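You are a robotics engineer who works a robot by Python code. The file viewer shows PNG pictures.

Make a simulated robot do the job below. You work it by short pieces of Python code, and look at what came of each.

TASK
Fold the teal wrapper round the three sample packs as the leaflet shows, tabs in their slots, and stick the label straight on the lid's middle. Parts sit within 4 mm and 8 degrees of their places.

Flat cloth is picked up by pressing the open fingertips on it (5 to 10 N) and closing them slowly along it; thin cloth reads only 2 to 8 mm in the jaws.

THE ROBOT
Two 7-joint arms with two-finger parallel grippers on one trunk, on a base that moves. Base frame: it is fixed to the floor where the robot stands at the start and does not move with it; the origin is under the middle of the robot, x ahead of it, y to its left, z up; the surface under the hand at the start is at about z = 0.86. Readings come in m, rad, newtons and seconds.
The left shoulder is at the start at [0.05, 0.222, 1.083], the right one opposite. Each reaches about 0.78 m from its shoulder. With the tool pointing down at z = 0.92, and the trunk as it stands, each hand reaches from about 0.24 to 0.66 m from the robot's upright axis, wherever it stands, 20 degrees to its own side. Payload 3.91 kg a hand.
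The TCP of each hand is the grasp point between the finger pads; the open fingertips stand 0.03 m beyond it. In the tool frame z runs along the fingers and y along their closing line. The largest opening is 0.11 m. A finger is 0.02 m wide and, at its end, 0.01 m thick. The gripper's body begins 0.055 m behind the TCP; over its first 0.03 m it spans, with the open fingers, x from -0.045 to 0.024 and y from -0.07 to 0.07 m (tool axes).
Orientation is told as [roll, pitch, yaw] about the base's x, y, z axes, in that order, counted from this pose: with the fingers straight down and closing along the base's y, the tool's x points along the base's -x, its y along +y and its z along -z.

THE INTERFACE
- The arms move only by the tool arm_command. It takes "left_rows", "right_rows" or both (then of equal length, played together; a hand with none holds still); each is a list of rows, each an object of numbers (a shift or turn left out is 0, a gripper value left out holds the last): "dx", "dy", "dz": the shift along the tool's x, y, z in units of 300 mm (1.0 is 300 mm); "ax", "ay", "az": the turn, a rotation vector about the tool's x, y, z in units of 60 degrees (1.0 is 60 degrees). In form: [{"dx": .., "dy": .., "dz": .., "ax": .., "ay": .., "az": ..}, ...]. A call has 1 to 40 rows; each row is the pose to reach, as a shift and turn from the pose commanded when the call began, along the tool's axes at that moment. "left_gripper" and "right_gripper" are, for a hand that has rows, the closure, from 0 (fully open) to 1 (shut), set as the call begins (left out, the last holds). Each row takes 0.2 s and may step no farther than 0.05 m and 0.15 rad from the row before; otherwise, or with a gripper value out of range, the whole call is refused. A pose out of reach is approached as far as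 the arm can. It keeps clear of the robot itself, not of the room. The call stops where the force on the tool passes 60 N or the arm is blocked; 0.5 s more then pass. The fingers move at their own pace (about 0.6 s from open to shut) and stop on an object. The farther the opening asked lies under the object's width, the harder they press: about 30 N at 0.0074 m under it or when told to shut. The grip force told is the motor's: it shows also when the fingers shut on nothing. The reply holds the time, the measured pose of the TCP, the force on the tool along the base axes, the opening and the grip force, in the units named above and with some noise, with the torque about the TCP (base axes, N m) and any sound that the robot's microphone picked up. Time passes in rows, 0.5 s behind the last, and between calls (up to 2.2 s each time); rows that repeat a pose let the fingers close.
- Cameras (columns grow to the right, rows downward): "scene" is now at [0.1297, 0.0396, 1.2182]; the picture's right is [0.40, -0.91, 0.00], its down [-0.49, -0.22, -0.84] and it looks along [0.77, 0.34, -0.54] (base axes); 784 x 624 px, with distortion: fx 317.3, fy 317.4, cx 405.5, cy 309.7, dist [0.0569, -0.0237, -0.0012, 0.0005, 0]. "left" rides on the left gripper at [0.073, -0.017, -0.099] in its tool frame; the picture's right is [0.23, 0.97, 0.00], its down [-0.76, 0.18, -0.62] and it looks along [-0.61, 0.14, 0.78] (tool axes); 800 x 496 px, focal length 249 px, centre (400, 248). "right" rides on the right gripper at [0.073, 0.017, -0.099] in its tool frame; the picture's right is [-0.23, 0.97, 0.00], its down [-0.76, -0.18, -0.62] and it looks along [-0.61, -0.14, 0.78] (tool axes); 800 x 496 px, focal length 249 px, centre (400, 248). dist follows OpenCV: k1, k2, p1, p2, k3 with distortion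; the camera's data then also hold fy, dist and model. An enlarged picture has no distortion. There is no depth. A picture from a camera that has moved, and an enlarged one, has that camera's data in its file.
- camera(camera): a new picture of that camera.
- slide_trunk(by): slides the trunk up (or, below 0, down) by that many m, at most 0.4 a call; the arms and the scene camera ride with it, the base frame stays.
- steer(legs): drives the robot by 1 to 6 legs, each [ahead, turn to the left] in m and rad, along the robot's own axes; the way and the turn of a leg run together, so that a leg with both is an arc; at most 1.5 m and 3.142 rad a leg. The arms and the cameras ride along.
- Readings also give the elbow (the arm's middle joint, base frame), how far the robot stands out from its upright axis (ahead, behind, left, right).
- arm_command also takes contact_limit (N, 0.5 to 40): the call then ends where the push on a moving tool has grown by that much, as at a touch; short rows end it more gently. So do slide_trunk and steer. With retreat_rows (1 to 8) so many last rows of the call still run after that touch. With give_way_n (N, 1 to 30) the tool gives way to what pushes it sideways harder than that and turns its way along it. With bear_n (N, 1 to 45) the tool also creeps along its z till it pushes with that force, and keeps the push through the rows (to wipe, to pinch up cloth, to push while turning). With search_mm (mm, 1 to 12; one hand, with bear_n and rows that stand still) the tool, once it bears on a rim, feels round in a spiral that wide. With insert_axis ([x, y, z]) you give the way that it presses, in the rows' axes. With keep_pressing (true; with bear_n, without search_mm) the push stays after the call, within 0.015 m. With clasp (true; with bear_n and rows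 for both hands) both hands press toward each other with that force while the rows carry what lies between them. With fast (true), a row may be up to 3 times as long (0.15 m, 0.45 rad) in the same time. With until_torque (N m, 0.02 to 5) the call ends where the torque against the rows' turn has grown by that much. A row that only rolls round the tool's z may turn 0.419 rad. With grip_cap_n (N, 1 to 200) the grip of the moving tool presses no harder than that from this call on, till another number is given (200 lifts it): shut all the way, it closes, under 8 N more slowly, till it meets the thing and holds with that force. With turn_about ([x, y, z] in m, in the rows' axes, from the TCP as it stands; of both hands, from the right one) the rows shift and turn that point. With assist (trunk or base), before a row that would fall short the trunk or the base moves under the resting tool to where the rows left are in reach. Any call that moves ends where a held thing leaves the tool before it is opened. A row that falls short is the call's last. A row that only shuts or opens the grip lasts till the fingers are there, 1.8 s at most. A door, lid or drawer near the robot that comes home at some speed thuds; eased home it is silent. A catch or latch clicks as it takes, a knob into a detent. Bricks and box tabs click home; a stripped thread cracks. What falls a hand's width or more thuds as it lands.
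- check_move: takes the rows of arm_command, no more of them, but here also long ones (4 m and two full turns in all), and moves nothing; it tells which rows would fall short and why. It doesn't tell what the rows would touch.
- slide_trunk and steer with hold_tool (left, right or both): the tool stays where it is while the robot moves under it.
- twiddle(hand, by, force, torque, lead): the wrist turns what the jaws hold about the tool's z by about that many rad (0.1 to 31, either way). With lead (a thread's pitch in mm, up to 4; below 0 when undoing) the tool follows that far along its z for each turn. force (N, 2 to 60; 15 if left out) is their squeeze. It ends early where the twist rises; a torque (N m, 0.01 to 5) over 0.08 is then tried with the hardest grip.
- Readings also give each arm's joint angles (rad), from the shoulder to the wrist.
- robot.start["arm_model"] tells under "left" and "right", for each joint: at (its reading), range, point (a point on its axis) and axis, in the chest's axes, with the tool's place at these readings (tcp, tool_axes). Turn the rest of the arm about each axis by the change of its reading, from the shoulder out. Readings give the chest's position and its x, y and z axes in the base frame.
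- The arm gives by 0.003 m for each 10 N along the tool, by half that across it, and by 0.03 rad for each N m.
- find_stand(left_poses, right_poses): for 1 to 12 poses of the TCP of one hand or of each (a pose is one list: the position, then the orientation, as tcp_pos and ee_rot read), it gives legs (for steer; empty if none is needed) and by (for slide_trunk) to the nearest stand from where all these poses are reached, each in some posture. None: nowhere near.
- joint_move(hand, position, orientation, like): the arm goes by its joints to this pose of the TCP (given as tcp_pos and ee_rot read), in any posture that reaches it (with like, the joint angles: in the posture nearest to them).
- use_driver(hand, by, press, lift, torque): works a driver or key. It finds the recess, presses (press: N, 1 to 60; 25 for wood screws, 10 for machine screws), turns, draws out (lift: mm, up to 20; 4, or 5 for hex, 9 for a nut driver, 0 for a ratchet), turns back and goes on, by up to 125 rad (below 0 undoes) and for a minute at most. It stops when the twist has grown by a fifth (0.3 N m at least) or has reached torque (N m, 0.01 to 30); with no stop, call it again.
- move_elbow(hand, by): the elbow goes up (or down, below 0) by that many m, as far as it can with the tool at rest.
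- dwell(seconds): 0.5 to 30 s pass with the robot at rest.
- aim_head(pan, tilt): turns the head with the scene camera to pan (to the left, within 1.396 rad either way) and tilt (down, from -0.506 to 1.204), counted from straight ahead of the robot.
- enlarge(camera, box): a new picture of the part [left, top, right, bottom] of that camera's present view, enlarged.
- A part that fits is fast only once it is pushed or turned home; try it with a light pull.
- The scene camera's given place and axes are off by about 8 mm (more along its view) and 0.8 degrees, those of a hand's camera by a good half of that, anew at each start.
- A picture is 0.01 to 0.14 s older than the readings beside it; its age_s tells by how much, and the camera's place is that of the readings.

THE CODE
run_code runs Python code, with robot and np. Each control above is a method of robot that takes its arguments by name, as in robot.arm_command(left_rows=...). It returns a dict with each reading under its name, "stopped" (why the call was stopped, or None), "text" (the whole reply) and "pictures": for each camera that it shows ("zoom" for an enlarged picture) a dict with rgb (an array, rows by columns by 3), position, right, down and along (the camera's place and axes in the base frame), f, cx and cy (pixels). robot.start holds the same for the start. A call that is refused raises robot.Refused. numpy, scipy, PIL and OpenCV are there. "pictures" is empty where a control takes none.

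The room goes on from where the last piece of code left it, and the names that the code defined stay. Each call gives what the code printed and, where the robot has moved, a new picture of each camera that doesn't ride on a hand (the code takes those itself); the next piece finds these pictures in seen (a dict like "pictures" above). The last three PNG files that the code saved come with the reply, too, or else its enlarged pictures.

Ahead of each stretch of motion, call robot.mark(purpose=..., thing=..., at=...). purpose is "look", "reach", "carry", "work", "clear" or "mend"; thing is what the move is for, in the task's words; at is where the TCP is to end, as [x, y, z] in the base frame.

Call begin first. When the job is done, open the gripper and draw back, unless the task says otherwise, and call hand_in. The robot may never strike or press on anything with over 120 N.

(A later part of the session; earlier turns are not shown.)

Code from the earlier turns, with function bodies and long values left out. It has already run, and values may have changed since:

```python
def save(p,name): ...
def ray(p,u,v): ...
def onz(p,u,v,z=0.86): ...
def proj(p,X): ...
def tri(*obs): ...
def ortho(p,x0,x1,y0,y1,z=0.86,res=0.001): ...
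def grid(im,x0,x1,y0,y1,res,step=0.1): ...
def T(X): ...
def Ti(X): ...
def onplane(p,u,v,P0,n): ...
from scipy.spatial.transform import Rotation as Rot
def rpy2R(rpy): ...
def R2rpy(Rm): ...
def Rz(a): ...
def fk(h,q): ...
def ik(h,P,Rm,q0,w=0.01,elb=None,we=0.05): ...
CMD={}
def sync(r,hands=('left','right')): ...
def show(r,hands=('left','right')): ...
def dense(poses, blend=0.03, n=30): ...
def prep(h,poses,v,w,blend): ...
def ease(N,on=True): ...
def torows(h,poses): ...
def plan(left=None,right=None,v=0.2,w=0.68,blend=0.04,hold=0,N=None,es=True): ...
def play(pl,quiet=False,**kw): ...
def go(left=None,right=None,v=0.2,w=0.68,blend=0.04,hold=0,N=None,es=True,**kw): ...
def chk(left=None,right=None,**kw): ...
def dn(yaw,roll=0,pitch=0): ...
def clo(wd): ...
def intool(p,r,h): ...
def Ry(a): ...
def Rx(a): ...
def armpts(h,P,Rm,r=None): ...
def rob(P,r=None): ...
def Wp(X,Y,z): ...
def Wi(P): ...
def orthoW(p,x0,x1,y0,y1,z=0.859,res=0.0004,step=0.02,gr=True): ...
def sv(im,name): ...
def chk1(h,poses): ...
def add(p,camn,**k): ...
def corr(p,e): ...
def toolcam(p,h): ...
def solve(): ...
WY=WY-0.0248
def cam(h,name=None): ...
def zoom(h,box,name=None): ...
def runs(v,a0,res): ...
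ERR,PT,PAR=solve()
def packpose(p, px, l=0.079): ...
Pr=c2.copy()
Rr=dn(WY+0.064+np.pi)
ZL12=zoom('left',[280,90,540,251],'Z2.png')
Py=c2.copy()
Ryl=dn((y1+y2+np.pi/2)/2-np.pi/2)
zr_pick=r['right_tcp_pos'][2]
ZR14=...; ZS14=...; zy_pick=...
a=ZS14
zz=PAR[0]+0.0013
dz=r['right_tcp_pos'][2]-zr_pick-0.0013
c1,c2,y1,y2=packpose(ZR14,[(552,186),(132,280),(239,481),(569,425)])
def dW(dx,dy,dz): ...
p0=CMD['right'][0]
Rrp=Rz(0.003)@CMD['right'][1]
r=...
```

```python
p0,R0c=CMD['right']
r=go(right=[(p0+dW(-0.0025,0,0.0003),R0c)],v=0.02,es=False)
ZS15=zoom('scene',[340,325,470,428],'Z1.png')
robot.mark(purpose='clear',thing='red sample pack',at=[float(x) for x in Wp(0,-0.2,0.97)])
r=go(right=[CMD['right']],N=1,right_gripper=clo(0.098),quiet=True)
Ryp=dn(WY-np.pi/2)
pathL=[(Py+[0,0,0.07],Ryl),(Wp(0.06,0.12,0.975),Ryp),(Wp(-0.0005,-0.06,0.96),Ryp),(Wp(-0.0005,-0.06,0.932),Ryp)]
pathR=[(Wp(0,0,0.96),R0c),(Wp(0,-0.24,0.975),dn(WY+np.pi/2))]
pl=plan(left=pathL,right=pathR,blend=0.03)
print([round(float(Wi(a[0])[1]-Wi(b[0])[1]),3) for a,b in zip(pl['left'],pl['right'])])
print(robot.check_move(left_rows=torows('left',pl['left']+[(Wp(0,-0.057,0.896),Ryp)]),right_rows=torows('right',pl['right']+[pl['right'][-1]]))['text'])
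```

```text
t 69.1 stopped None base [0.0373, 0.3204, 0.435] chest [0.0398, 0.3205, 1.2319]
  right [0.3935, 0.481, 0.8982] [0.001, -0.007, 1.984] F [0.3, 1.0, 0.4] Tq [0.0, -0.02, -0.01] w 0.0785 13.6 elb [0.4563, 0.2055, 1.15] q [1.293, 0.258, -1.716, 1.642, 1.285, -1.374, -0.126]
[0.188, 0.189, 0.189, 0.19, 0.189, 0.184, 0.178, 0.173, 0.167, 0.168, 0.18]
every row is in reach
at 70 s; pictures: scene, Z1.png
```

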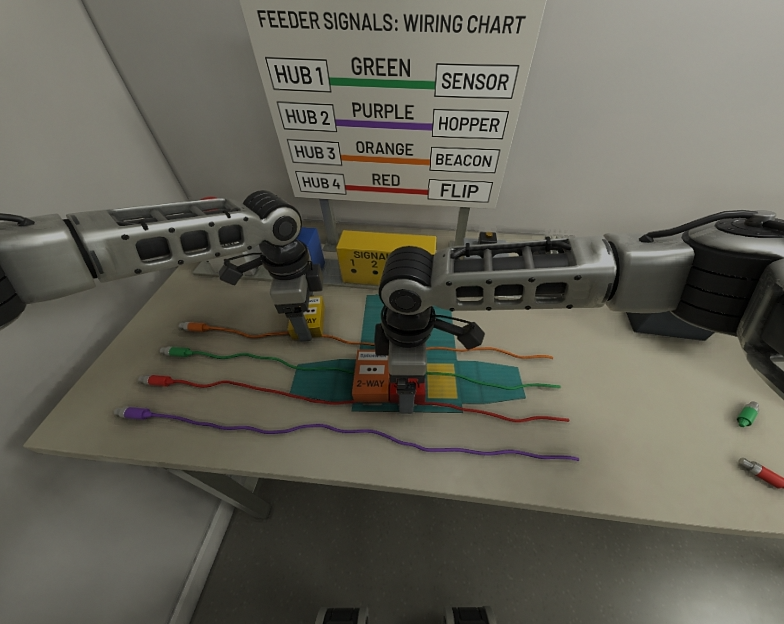

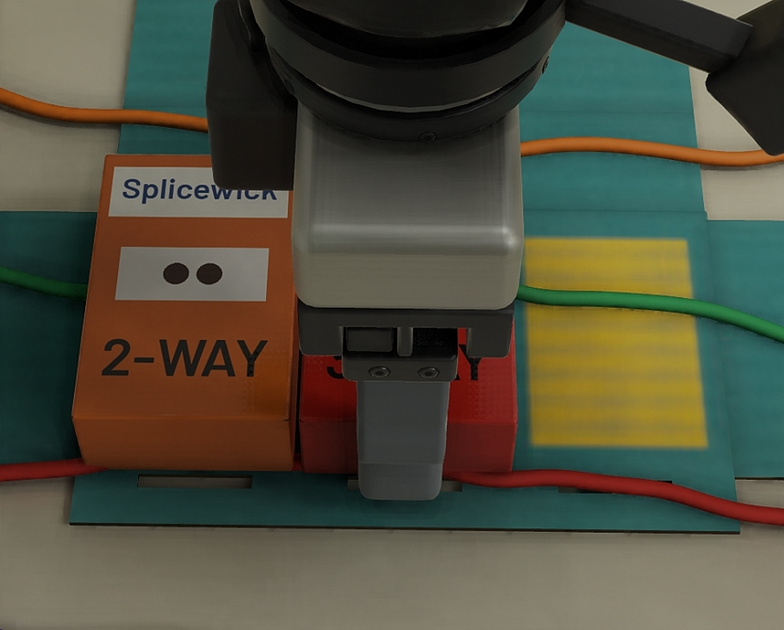

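```python
robot.mark(purpose='carry',thing='yellow sample pack',at=[float(x) for x in Wp(0,-0.057,0.897)])
r=play(pl)
ZS16=zoom('scene',[350,325,480,428],'Z1.png')
R16=cam('right','R16.png')
ZL16=zoom('left',[260,100,560,286],'Z2.png')
```

```text
t 72.4 stopped None base [0.0373, 0.3204, 0.435] chest [0.0404, 0.3222, 1.2338]
  left [0.4174, 0.4252, 0.9313] [-0.002, 0.001, -1.154] F [0.1, -0.2, -0.6] Tq [-0.01, 0.0, -0.04] w 0.0789 13.6 elb [0.2567, 0.6627, 1.1626] q [1.333, 0.058, -1.667, 1.499, 1.342, -1.449, -0.117]
  right [0.4906, 0.2599, 0.9754] [-0.001, 0.001, 1.986] F [-0.6, 0.7, 0.8] Tq [0.02, 0.01, -0.02] w 0.0984 0.0 elb [0.4313, -0.0189, 1.206] q [1.414, 1.049, -1.62, 2.03, 1.417, -1.44, -0.567]
at 72 s; pictures: scene, Z1.png, R16.png, Z2.png
```

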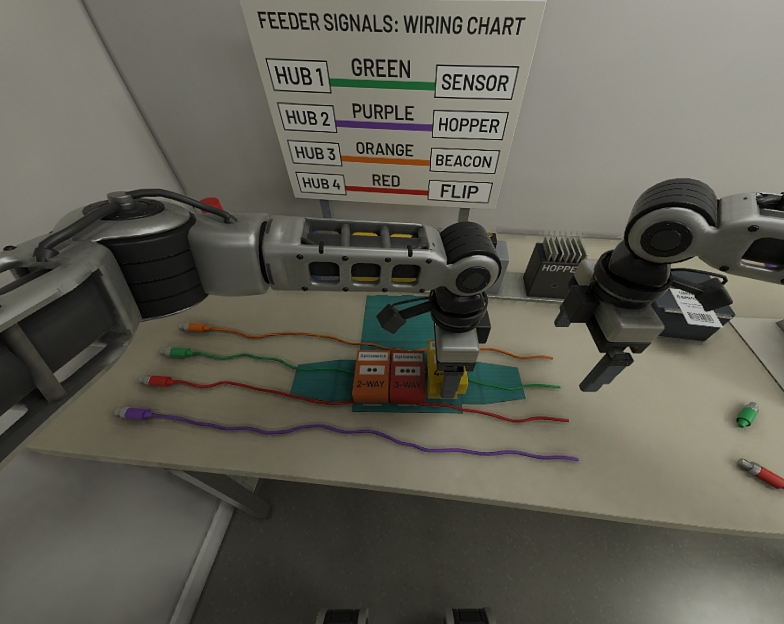

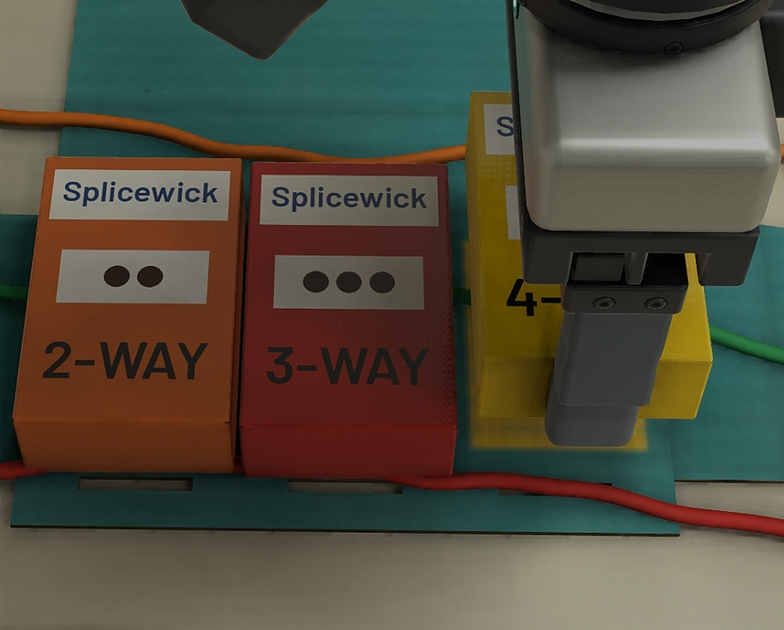

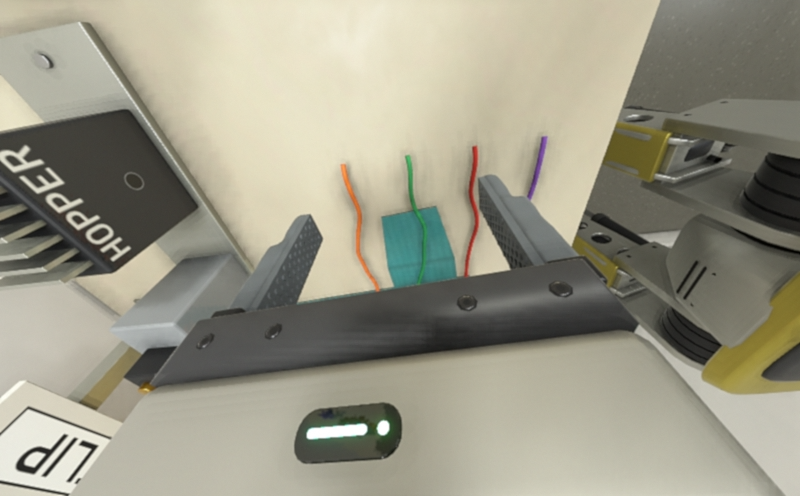

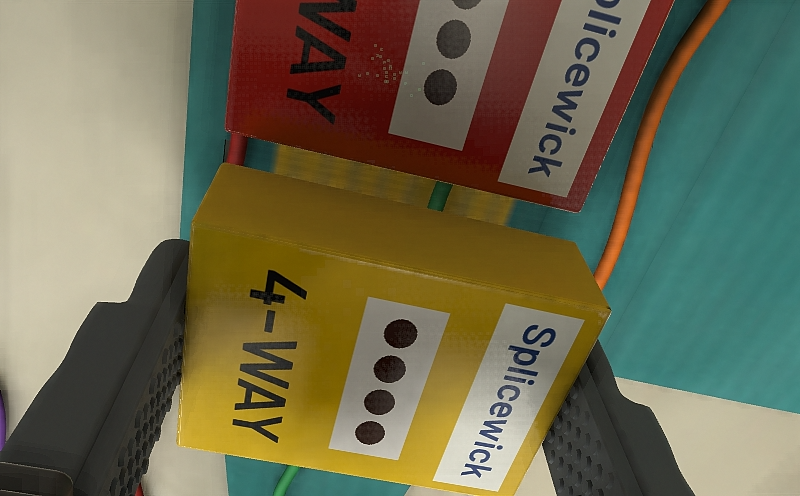

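```python
a=ZS16; dz=r['left_tcp_pos'][2]-zy_pick-0.0013; print(dz,Wi(r['left_tcp_pos']))
for n,(u,v) in dict(lipL=(11,525),lipR=(680,534),rFL=(245,474),rFR=(453,476)).items(): print(n,Wi(onz(a,u,v,zz)))
for n,(u,v) in dict(otFL=(13,420),otFR=(234,422),rtFL=(240,425),rtFR=(457,427),rtBL=(252,163),rtBR=(447,165),otBL=(47,157),otBR=(241,158)).items(): print(n,Wi(onz(a,u,v,zz+0.03)))
for n,(u,v) in dict(ytFL=(484,358),ytFR=(712,361),ytBL=(472,92)).items(): print(n,Wi(onz(a,u,v,zz+0.03+dz)))
for n,(u,v) in dict(ybFL=(479,416),ybFR=(696,418)).items(): print(n,Wi(onz(a,u,v,zz+dz)))
for z0 in (0.8895,0.8905,0.8915):
    e1,e2=onz(ZL16,225,130,z0),onz(ZL16,580,211,z0); f1,f2=onz(ZL16,221,164,z0-0.03+dz),onz(ZL16,573,241,z0-0.03+dz)
    print(z0,'red edge',Wi(e1),Wi(e2),'yellow edge',Wi(f1),Wi(f2))
```

```text
0.03480000000000002 [-0.0029 -0.0594  0.9313]
lipL [-0.0548  0.0869  0.8619]
lipR [-0.056  -0.087   0.8619]
rFL [-0.0403  0.0266  0.8619]
rFR [-0.0405 -0.0286  0.8619]
otFL [-0.0402  0.0844  0.8919]
otFR [-0.0404  0.0284  0.8919]
rtFL [-0.0412  0.0269  0.8919]
rtFR [-0.0413 -0.028   0.8919]
rtBL [0.038  0.0265 0.8919]
rtBR [ 0.0378 -0.0281  0.8919]
otBL [0.0395 0.0842 0.8919]
otBR [0.0396 0.0297 0.8919]
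ytFL [-0.0407 -0.0327  0.9267]
ytFR [-0.0411 -0.0873  0.9267]
ytBL [ 0.0377 -0.0331  0.9267]
ybFL [-0.0407 -0.0333  0.8967]
ybFR [-0.0408 -0.0879  0.8967]
0.8895 red edge [-0.042  -0.0276  0.8895] [ 0.0384 -0.027   0.8895] yellow edge [-0.0415 -0.0332  0.8943] [ 0.0379 -0.0324  0.8943]
0.8905 red edge [-0.0419 -0.0273  0.8905] [ 0.038  -0.0267  0.8905] yellow edge [-0.0414 -0.0328  0.8953] [ 0.0375 -0.032   0.8953]
0.8915 red edge [-0.0418 -0.0269  0.8915] [ 0.0376 -0.0263  0.8915] yellow edge [-0.0412 -0.0324  0.8963] [ 0.037  -0.0316  0.8963]
at 72 s; pictures: none, as the robot has not moved
```

```python
p0,Rc=CMD['left']
r=go(left=[(p0+dW(0.001,0.003,-0.004),Rc),(p0+dW(0.001,0.003,-0.039),Rc)],v=0.024,blend=0.003,es=False,contact_limit=3)
print(Wi(r['left_tcp_pos']))
ZS17=zoom('scene',[350,325,480,428],'Z1.png')
ZL17=zoom('left',[260,100,560,286],'Z2.png')
```

```text
t 74.8 stopped stopped in row 9 (left hand): the force on the tool changed by as much as was asked; the commanded pose now lies on the row's line, as far along as the tool got base [0.0373, 0.3203, 0.435] chest [0.0403, 0.3221, 1.2337]
  left [0.4204, 0.4289, 0.8968] [-0.002, 0.001, -1.154] F [-0.1, -0.5, 0.9] Tq [0.0, 0.01, 0.04] w 0.0789 13.6 elb [0.2539, 0.6577, 1.1444] q [1.272, 0.052, -1.702, 1.445, 1.29, -1.395, -0.148]
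[ 0.0013 -0.0572  0.8968]
at 75 s; pictures: scene, Z1.png, Z2.png
```

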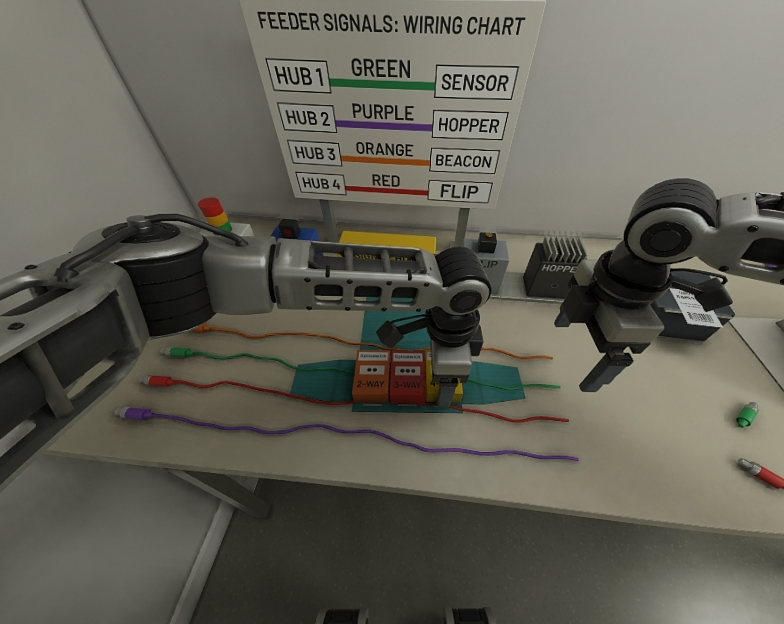

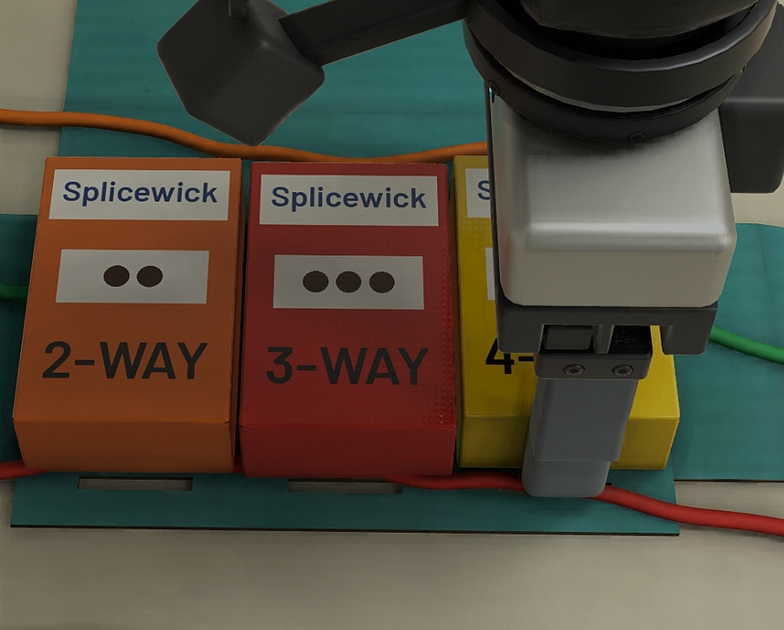

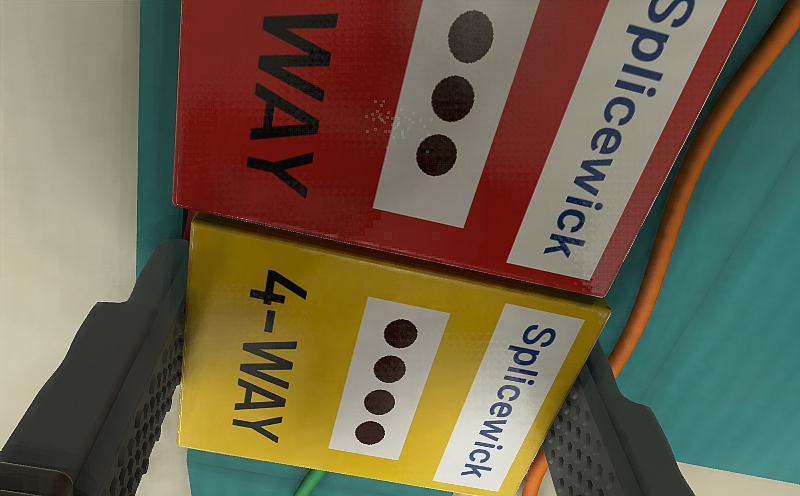

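```python
p0,Rc=CMD['left']
r=go(left=[(p0+dW(-0.0021,0,0.0002),Rc)],v=0.02,es=False)
robot.mark(purpose='clear',thing='yellow sample pack',at=[float(x) for x in Wp(0,-0.057,0.95)])
r=go(left=[CMD['left']],N=1,left_gripper=clo(0.094),quiet=True)
RL=dn(WY-np.pi/2); RR=dn(WY+np.pi/2)
robot.mark(purpose='reach',thing='side flaps of the wrapper',at=[float(x) for x in Wp(-0.0005,0.172,0.888)])
r=go(left=[(Wp(0,-0.057,0.955),RL),(Wp(-0.0005,0.172,0.955),RL),(Wp(-0.0005,0.172,0.90),RL)],right=[(Wp(-0.0015,-0.172,0.94),RR),(Wp(-0.0015,-0.172,0.90),RR)],blend=0.03,right_gripper=clo(0.094))
ZL18=zoom('left',[270,110,550,284],'Z1.png'); ZR18=zoom('right',[260,110,540,284],'Z2.png')
ZS18=zoom('scene',[270,300,550,450],'Z3.png')
```

```text
t 75.3 stopped None base [0.0373, 0.3204, 0.435] chest [0.0404, 0.3222, 1.2337]
  left [0.4186, 0.4282, 0.8972] [0.0, 0.001, -1.156] F [-0.4, 0.3, 0.5] Tq [-0.04, -0.02, -0.04] w 0.0789 13.3 elb [0.2498, 0.6586, 1.144] q [1.272, 0.054, -1.703, 1.452, 1.288, -1.395, -0.141]
t 78.3 stopped None base [0.0373, 0.3204, 0.435] chest [0.0394, 0.3212, 1.2346]
  left [0.3265, 0.639, 0.9005] [0.001, 0.0, -1.164] F [-1.0, 0.0, -0.2] Tq [0.03, 0.01, 0.02] w 0.0937 0.1 elb [0.1082, 0.8116, 1.1654] q [1.271, 0.78, -1.695, 1.89, 1.255, -1.326, -0.431]
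  right [0.4627, 0.3217, 0.9007] [-0.001, 0.001, 1.986] F [0.7, 0.3, 1.0] Tq [0.03, -0.02, -0.01] w 0.0945 0.1 elb [0.4505, 0.0443, 1.165] q [1.258, 0.805, -1.682, 1.922, 1.243, -1.335, -0.389]
at 78 s; pictures: scene, Z1.png, Z2.png, Z3.png
```

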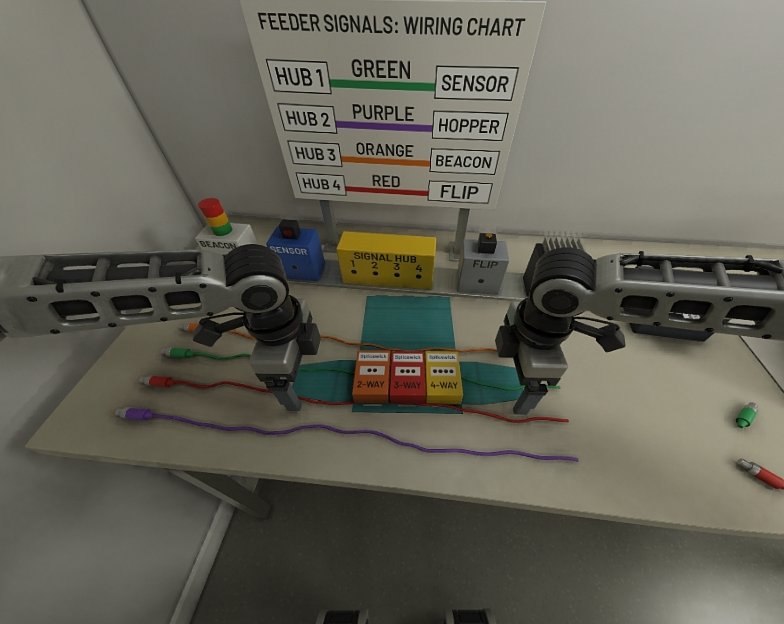

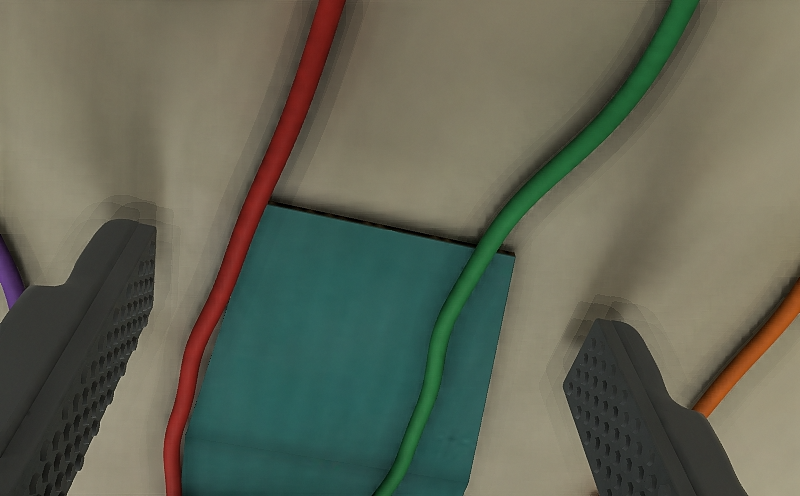

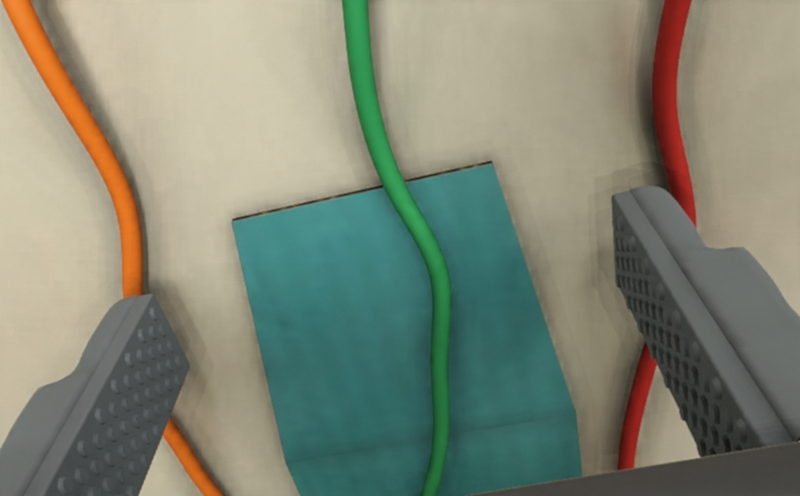

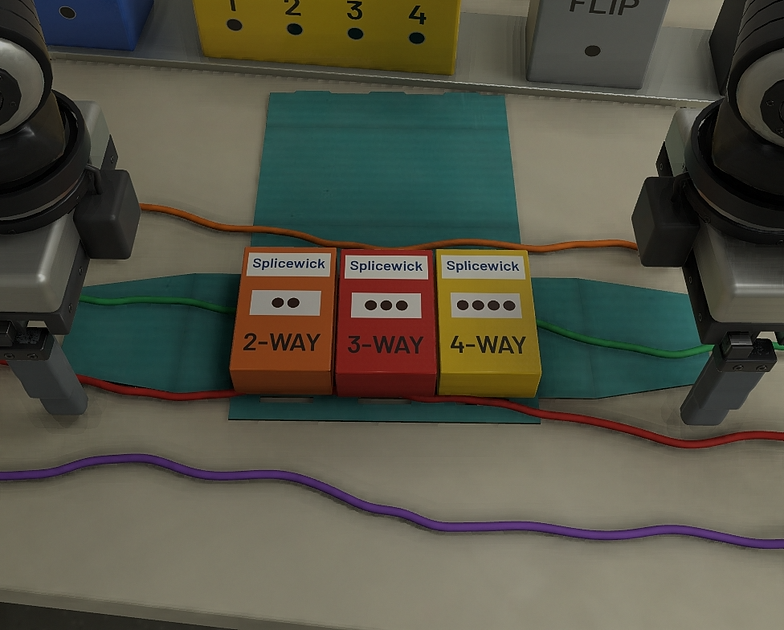

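```python
for z0 in (0.8595,0.8615):
    print('L',[Wi(onz(ZL18,u,v,z0)) for u,v in [(515,256),(469,484)]],'R',[Wi(onz(ZR18,u,v,z0)) for u,v in [(232,220),(492,163),(286,462),(576,411)]])
print(Wi(r['left_tcp_pos']),Wi(r['right_tcp_pos']))
r=go(left=[(Wp(-0.001,0.172,0.8915),RL)],right=[(Wp(-0.002,-0.172,0.8915),RR)],v=0.03,es=False,hold=3,bear_n=3)
print(r['text'])
print(Wi(r['left_tcp_pos']),Wi(r['right_tcp_pos']))
ZL19=zoom('left',[270,110,550,284],'Z1.png'); ZR19=zoom('right',[260,110,540,284],'Z2.png')
```

```text
L [array([0.0291, 0.1886, 0.8595]), array([0.0409, 0.1175, 0.8595])] R [array([ 0.027 , -0.1883,  0.8595]), array([-0.0298, -0.1879,  0.8595]), array([ 0.0386, -0.1176,  0.8595]), array([-0.0414, -0.1176,  0.8595])]
L [array([0.0284, 0.1895, 0.8615]), array([0.0401, 0.1194, 0.8615])] R [array([ 0.0263, -0.1891,  0.8615]), array([-0.0297, -0.1886,  0.8615]), array([ 0.0378, -0.1193,  0.8615]), array([-0.0412, -0.1193,  0.8615])]
[-0.0003  0.1729  0.9005] [-0.003  -0.1724  0.9007]
t 79.8 stopped None base [0.0373, 0.3204, 0.435] chest [0.0391, 0.321, 1.2345]
  left [0.3258, 0.6371, 0.8901] [0.001, 0.0, -1.166] F [-0.4, 0.5, 3.0] Tq [0.03, -0.03, 0.02] w 0.0936 0.0 elb [0.1082, 0.8072, 1.1631] q [1.251, 0.773, -1.702, 1.873, 1.237, -1.309, -0.433]
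  right [0.4609, 0.3224, 0.8906] [-0.001, 0.001, 1.986] F [-0.1, -0.9, 2.2] Tq [-0.01, 0.08, 0.02] w 0.0945 0.1 elb [0.4485, 0.0421, 1.1606] q [1.236, 0.799, -1.691, 1.906, 1.222, -1.316, -0.391]
clock: 79.8
left_tcp_pos: [0.3258, 0.6371, 0.8901]
left_ee_rot: [0.001, 0.0, -1.166]
left_wrist_force: [-0.4, 0.5, 3.0]
left_mean force: [-0.04, 0.72, 4.39]
left_wrist_torque: [0.03, -0.03, 0.02]
left_gripper_width: 0.0936
left_gripper_force: 0.0
left_joint angles: [1.251, 0.773, -1.702, 1.873, 1.237, -1.309, -0.433]
left_elbow: [0.1082, 0.8072, 1.1631]
right_tcp_pos: [0.4609, 0.3224, 0.8906]
right_ee_rot: [-0.001, 0.001, 1.986]
right_wrist_force: [-0.1, -0.9, 2.2]
right_mean force: [0.33, -0.68, 3.21]
right_wrist_torque: [-0.01, 0.08, 0.02]
right_gripper_width: 0.0945
right_gripper_force: 0.1
right_joint angles: [1.236, 0.799, -1.691, 1.906, 1.222, -1.316, -0.391]
right_elbow: [0.4485, 0.0421, 1.1606]
left joints allow a turn about the tool's z of: [2.618, -3.491]
right joints allow a turn about the tool's z of: [3.491, -2.618]
trunk travel left (down, up): [-0.475, 0.007]
robot x, y, heading: [0.0373, 0.3204, 0.435]
stands out: [0.454, 0.293, 0.479, 0.484]
chest position: [0.0391, 0.321, 1.2345]
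chest axes: [[0.9099, 0.4147, 0.0003], [-0.4147, 0.9099, 0.0], [-0.0003, -0.0001, 1.0]]
head pan, tilt: [0.002, 0.85]
[-0.0017  0.1714  0.8901] [-0.0043 -0.171   0.8906]
at 80 s; pictures: scene, Z1.png, Z2.png
```

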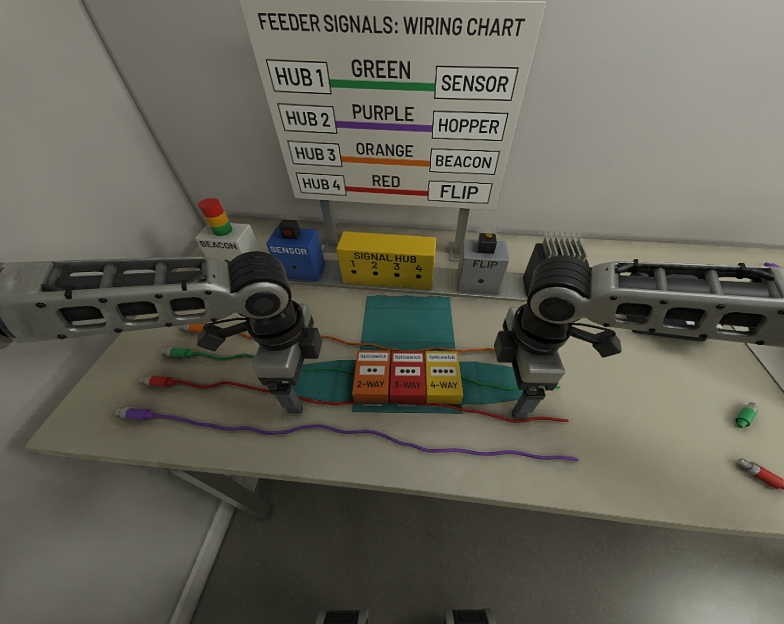

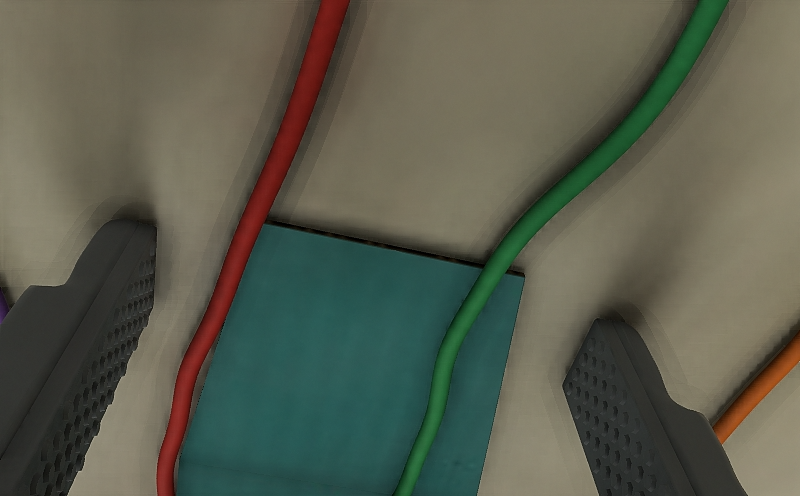

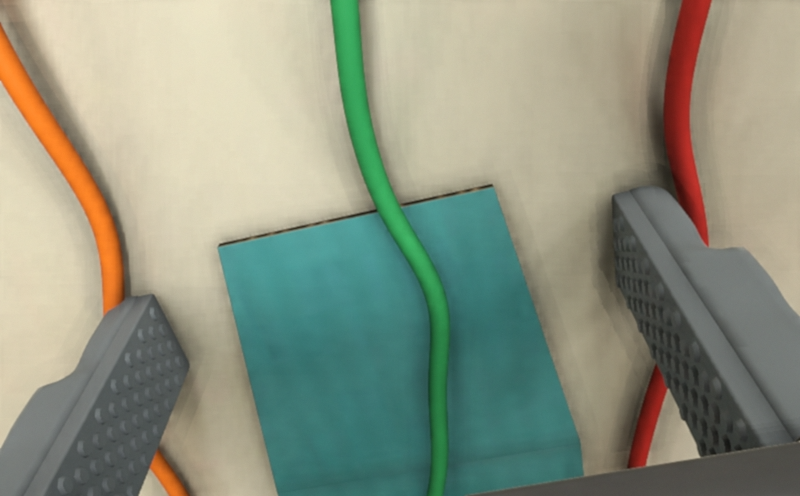

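```python
robot.mark(purpose='reach',thing='side flaps of the wrapper',at=[float(x) for x in r['left_tcp_pos']])
r=robot.arm_command(left_rows=[{}],right_rows=[{}],left_gripper=clo(0.05),right_gripper=clo(0.05),grip_cap_n=10,bear_n=2.5); sync(r); show(r)
print(Wi(r['left_tcp_pos']),Wi(r['right_tcp_pos']))
ZL20=zoom('left',[270,110,550,284],'Z1.png'); ZR20=zoom('right',[260,110,540,284],'Z2.png')
```

```text
t 82.8 stopped None base [0.0373, 0.3204, 0.435] chest [0.039, 0.321, 1.2346]
  left [0.3255, 0.6374, 0.8901] [0.0, 0.003, -1.168] F [0.7, 1.0, 2.3] Tq [0.0, -0.04, 0.0] w 0.0636 8.3 elb [0.1045, 0.8078, 1.1603] q [1.25, 0.775, -1.7, 1.873, 1.237, -1.309, -0.436]
  right [0.4611, 0.3219, 0.8906] [-0.001, 0.001, 1.986] F [0.5, -0.9, 3.8] Tq [0.04, -0.02, -0.03] w 0.0637 8.7 elb [0.4484, 0.0465, 1.1579] q [1.234, 0.799, -1.689, 1.906, 1.222, -1.316, -0.393]
[-0.0019  0.1718  0.8901] [-0.0044 -0.1716  0.8906]
at 83 s; pictures: scene, Z1.png, Z2.png
```

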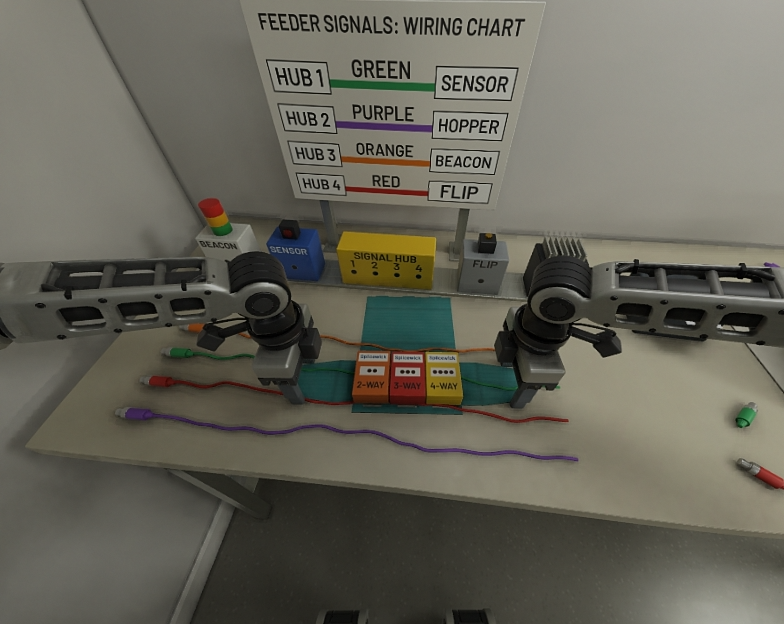

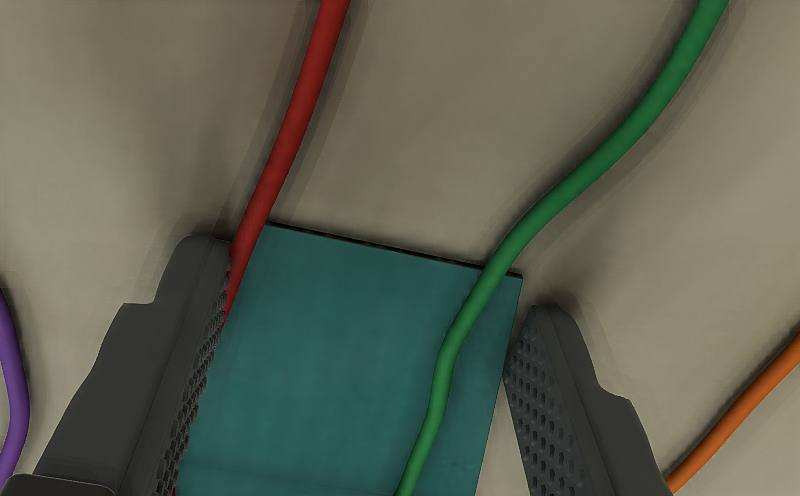

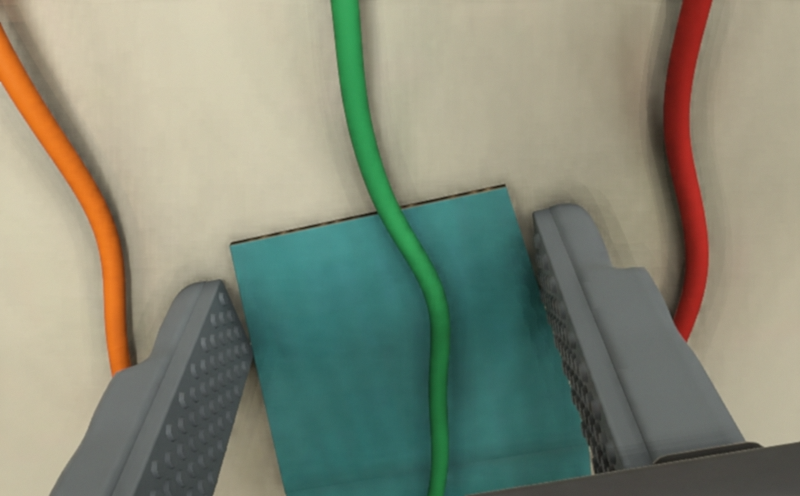

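```python
ZT=0.8605
def RW(axis,a): return Rz(WY)@Rot.from_euler(axis,a).as_matrix()@Rz(-WY)
cp=np.array([-0.009,0,0.0295])
start={h:(CMD[h][0].copy(),CMD[h][1].copy()) for h in ('left','right')}
def flap_pose(h,th,ph):
    s=1 if h=='left' else -1
    p0,R0_=start[h]; c0=Wi(p0+R0_@cp); rho=abs(c0[1])-0.0873
    c=Wp(c0[0],s*(0.0873+rho*np.cos(th)),c0[2]+rho*np.sin(th))
    Rm=RW('x',s*ph)@R0_
    return c-Rm@cp,Rm
ths=np.radians(np.linspace(3,48,16))
robot.mark(purpose='work',thing='side walls of the wrapper',at=[float(x) for x in flap_pose('left',ths[-1],0.2)[0]])
PH=lambda t: 0.2*min(1,t/np.radians(30))
print([Wi(flap_pose(h,ths[-1],0.2)[0]) for h in ('left','right')])
r=go(left=[flap_pose('left',t,PH(t)) for t in ths],right=[flap_pose('right',t,PH(t)) for t in ths],v=0.035,blend=0)
ZL21=zoom('left',[270,110,550,284],'Z1.png'); ZR21=zoom('right',[260,110,540,284],'Z2.png')
ZS21=zoom('scene',[290,300,530,450],'Z3.png')
```

```text
[array([-0.0019,  0.1408,  0.9475]), array([-0.0044, -0.1406,  0.9478])]
t 84.7 stopped stopped in row 8 (right hand): the held thing left the tool; the commanded pose is now the measured one base [0.0373, 0.3204, 0.435] chest [0.0394, 0.3211, 1.2346]
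  left [0.3308, 0.628, 0.9198] [-0.003, 0.152, -1.163] F [0.1, 0.3, -0.1] Tq [-0.01, 0.01, 0.01] w 0.0563 0.1 elb [0.139, 0.7996, 1.1717] q [1.325, 0.67, -1.705, 1.888, 1.244, -1.508, -0.325]
  right [0.4575, 0.3311, 0.9188] [0.001, 0.151, 1.989] F [-0.1, 0.4, -0.4] Tq [0.01, -0.01, -0.05] w 0.0521 0.0 elb [0.4631, 0.0765, 1.1671] q [1.309, 0.696, -1.695, 1.916, 1.232, -1.511, -0.293]
at 85 s; pictures: scene, Z1.png, Z2.png, Z3.png
```

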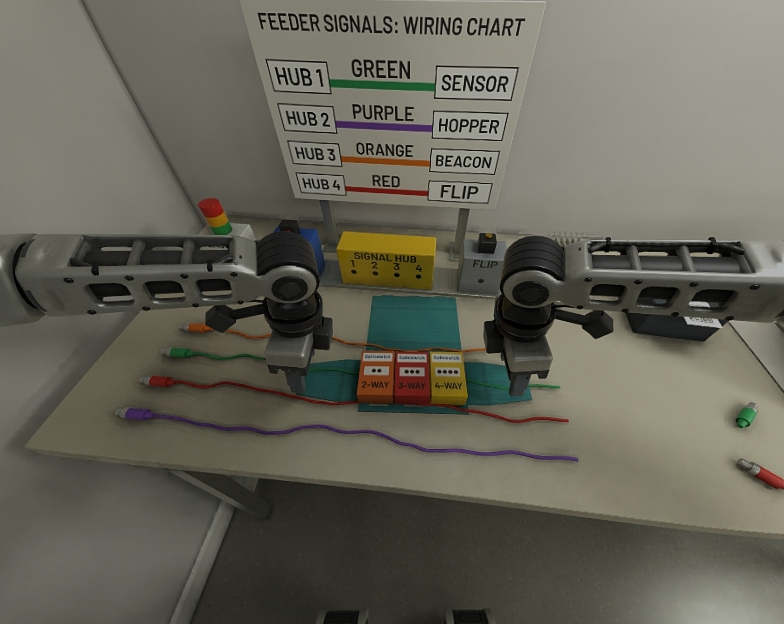

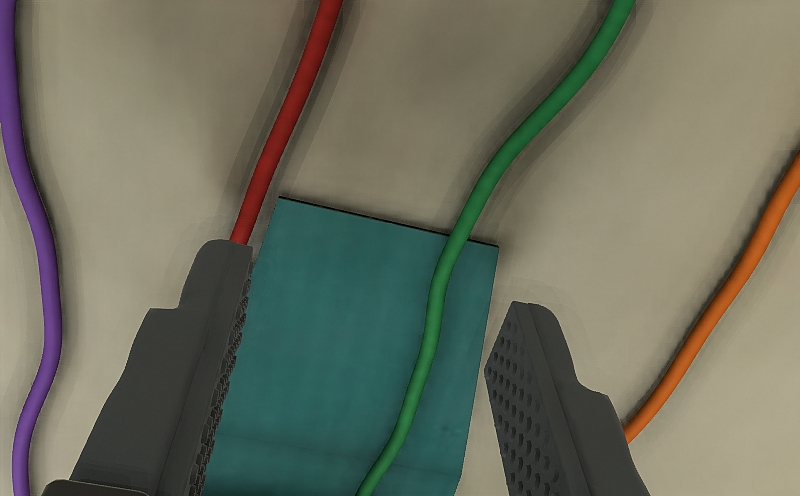

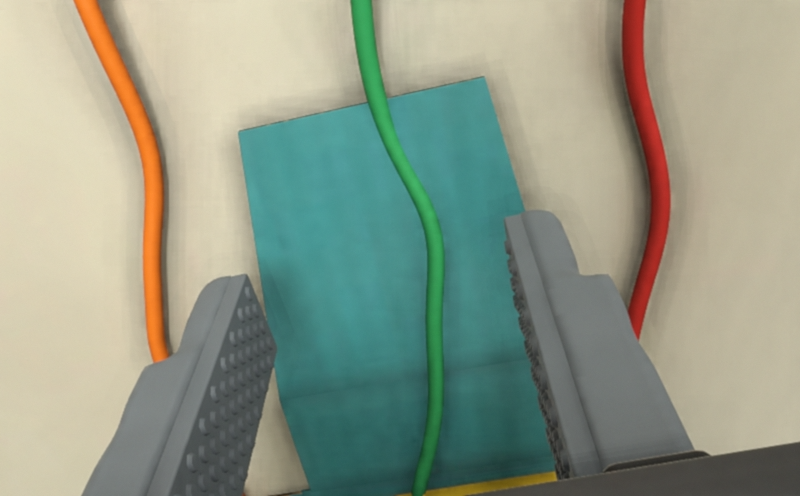

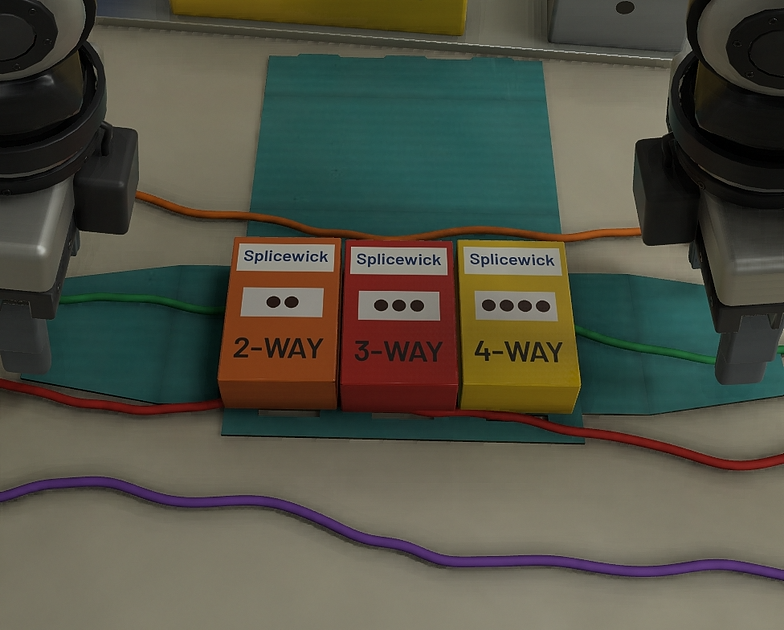

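```python
def bywidth(p,a,b,w):
    A_,B_=onz(p,*a,0.862),onz(p,*b,0.862); o=p['position']; s=w/np.linalg.norm(A_-B_)
    return Wi(o+(A_-o)*s),Wi(o+(B_-o)*s)
print('R before',bywidth(ZR20,(230,243),(504,186),0.056))
print('R now',bywidth(ZR21,(239,131),(484,76),0.056))
print('L before',bywidth(ZL20,(265,224),(522,276),0.056))
print('L now',bywidth(ZL21,(279,199),(498,247),0.056))
zz=0.8619
for n,(u,v) in dict(lipL=(221,435),lipR=(585,443),backL=(268,56),backR=(542,61),wLb=(176,265),wRb=(630,274),wRf=(654,413),wLf=(150,403)).items(): print(n,Wi(onz(ZS21,u,v,zz)))
for n,(u,v) in dict(oFL=(218,380),oFR=(336,381),rFL=(340,383),rFR=(458,384),yFL=(462,383),yFR=(581,385),oBL=(234,238),yBR=(567,241)).items(): print(n,Wi(onz(ZS21,u,v,zz+0.03)))
```

```text
R before (array([ 0.0234, -0.1899,  0.8608]), array([-0.0326, -0.189 ,  0.8608]))
R now (array([ 0.0238, -0.1999,  0.8629]), array([-0.0322, -0.1991,  0.8629]))
L before (array([-0.0272,  0.1856,  0.8582]), array([0.0288, 0.1858, 0.8582]))
L now (array([-0.0263,  0.1779,  0.8603]), array([0.0297, 0.1777, 0.8603]))
lipL [-0.0544  0.0774  0.8619]
lipR [-0.0572 -0.0964  0.8619]
backL [0.1967 0.0736 0.8619]
backR [ 0.1938 -0.1006  0.8619]
wLb [0.0405 0.1116 0.8619]
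wRb [ 0.0368 -0.1323  0.8619]
wRf [-0.0418 -0.1319  0.8619]
wLf [-0.0384  0.1138  0.8619]
oFL [-0.0409  0.077   0.8919]
oFR [-0.041   0.022   0.8919]
rFL [-0.042   0.0201  0.8919]
rFR [-0.0421 -0.0347  0.8919]
yFL [-0.0416 -0.0366  0.8919]
yFR [-0.0422 -0.0919  0.8919]
oBL [0.0381 0.0771 0.8919]
yBR [ 0.0376 -0.0945  0.8919]
at 85 s; pictures: none, as the robot has not moved
```

```python
W0=Wp(-0.0012,-0.0105,0); WY=WY-0.0155
RL=dn(WY-np.pi/2); RR=dn(WY+np.pi/2)
def leanL(a): return RW('x',-a)@dn(WY-np.pi/2)   # wrist outward (to the left) by a
def leanR(a): return RW('x',a)@dn(WY+np.pi/2)
print(Rz(-WY)@leanL(0.2)[:,2],Rz(-WY)@leanR(0.2)[:,2])
robot.mark(purpose='mend',thing='right side flap, with the packs held down',at=[float(x) for x in Wp(0,-0.166,0.8905)])
pL=Wp(0,0.045,0.927)
r=go(left=[(Wp(0,0.14,0.94),leanL(0)),(Wp(0,0.06,0.945),leanL(0.15)),(pL,leanL(0.15))],right=[(Wp(0.0005,-0.166,0.915),RR),(Wp(0.0005,-0.166,0.897),RR)],v=0.1,blend=0.02,left_gripper=clo(0.04),right_gripper=clo(0.088))
print(Wi(r['left_tcp_pos']),Wi(r['right_tcp_pos']))
r=go(left=[(Wp(0,0.045,0.9225),leanL(0.15))],v=0.03,es=False,hold=2,bear_n=8,keep_pressing=True)
print(Wi(r['left_tcp_pos']),Wi(r['right_tcp_pos']))
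ZR22=zoom('right',[260,110,540,284],'Z2.png')
```

```text
[ 0.     -0.1987 -0.9801] [-0.      0.1987 -0.9801]
t 87.0 stopped None base [0.0373, 0.3204, 0.435] chest [0.0394, 0.3212, 1.2347]
  left [0.3814, 0.5136, 0.925] [0.0, -0.147, -1.173] F [0.7, -0.1, -1.1] Tq [-0.01, 0.0, 0.0] w 0.04 0.0 elb [0.1846, 0.7547, 1.1512] q [1.255, 0.459, -1.599, 1.794, 1.293, -1.328, -0.253]
  right [0.4647, 0.3188, 0.8969] [0.003, 0.001, 1.972] F [0.2, -0.2, 0.4] Tq [0.0, -0.02, 0.07] w 0.0885 0.0 elb [0.4448, 0.0412, 1.1598] q [1.232, 0.817, -1.667, 1.915, 1.23, -1.333, -0.396]
[0.0001 0.0465 0.925 ] [ 0.0015 -0.1654  0.8969]
t 87.9 stopped None base [0.0373, 0.3204, 0.435] chest [0.039, 0.3214, 1.2344]
  left [0.3812, 0.5138, 0.9219] [0.0, -0.147, -1.173] F [-2.2, 1.4, 10.3] Tq [0.07, 0.12, 0.02] w 0.04 0.1 elb [0.1843, 0.7532, 1.1451] q [1.248, 0.456, -1.602, 1.787, 1.286, -1.325, -0.255]
[-0.      0.0468  0.9219] [ 0.0008 -0.1656  0.8969]
at 88 s; pictures: scene, Z2.png
```

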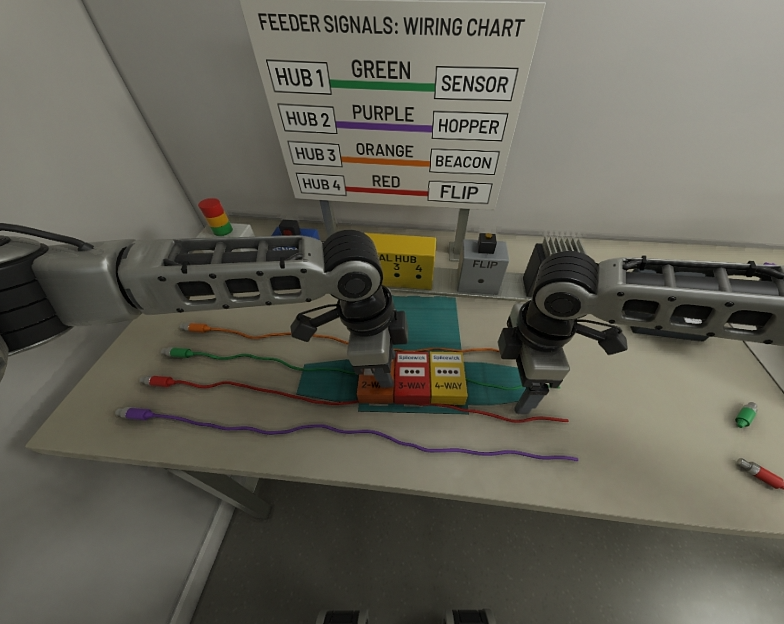

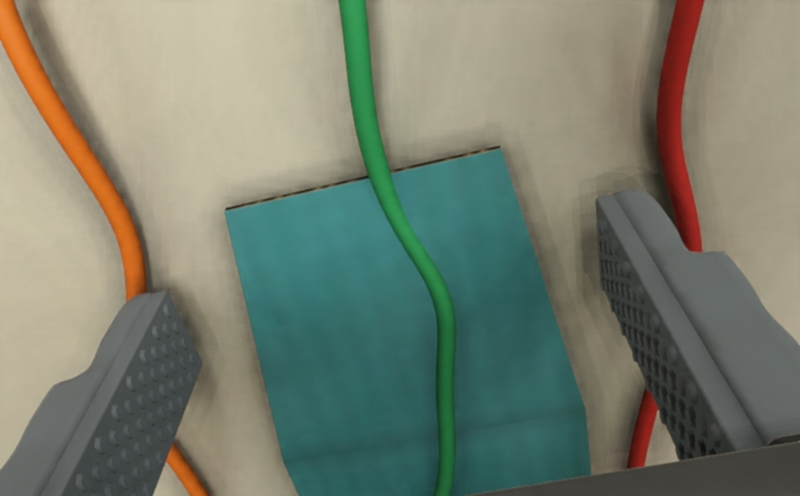

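```python
a_,b_=bywidth(ZR22,(225,210),(500,148),0.056); print(a_,b_,(a_+b_)/2, bywidth(ZR22,(286,461),(584,406),0.080))
xo=(a_[0]+b_[0])/2-0.0008
p0=CMD['right'][0]
r=go(right=[(np.append((p0+dW(xo+0.0005,0,0))[:2],0.8912),RR)],v=0.03,es=False,hold=2,bear_n=1.5)
print(Wi(r['right_tcp_pos']))
r=robot.arm_command(right_rows=[{}],right_gripper=clo(0.04),grip_cap_n=5,bear_n=1.2); sync(r,('right',)); show(r)
print(Wi(r['right_tcp_pos']), Rz(-WY)@np.array(r.get('right_mean force',r['right_wrist_force'])),Rz(-WY)@np.array(r.get('left_mean force',r['left_wrist_force'])))
ZR23=zoom('right',[260,110,540,284],'Z2.png')
```

```text
[ 0.0275 -0.1895  0.8628] [-0.0285 -0.1894  0.8628] [-0.0005 -0.1895  0.8628] (array([ 0.0395, -0.1168,  0.8583]), array([-0.0405, -0.1178,  0.8583]))
t 88.9 stopped None base [0.0373, 0.3204, 0.435] chest [0.039, 0.3214, 1.2344]
  right [0.4626, 0.3171, 0.8906] [0.001, 0.001, 1.972] F [0.2, -1.1, 1.5] Tq [0.02, -0.03, 0.0] w 0.0885 0.1 elb [0.4492, 0.0386, 1.157] q [1.22, 0.813, -1.672, 1.906, 1.216, -1.323, -0.394]
[-0.0011 -0.1661  0.8906]
t 91.3 stopped None base [0.0373, 0.3204, 0.435] chest [0.0388, 0.3213, 1.2344]
  left [0.3812, 0.5138, 0.9219] [0.0, -0.147, -1.173] F [-1.5, 1.1, 7.6] Tq [0.04, 0.15, 0.0] w 0.04 0.0 elb [0.1853, 0.7545, 1.1468] q [1.248, 0.457, -1.6, 1.785, 1.286, -1.325, -0.257]
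  right [0.4624, 0.3172, 0.8906] [0.001, 0.001, 1.968] F [-1.2, -0.8, 1.6] Tq [-0.03, 0.03, 0.0] w 0.0657 5.9 elb [0.4492, 0.0386, 1.157] q [1.218, 0.812, -1.67, 1.906, 1.215, -1.323, -0.389]
[-0.0013 -0.1659  0.8906] [-1.4162 -0.2728  1.6   ] [-0.9569  1.5951  7.6   ]
at 91 s; pictures: scene, Z2.png
```

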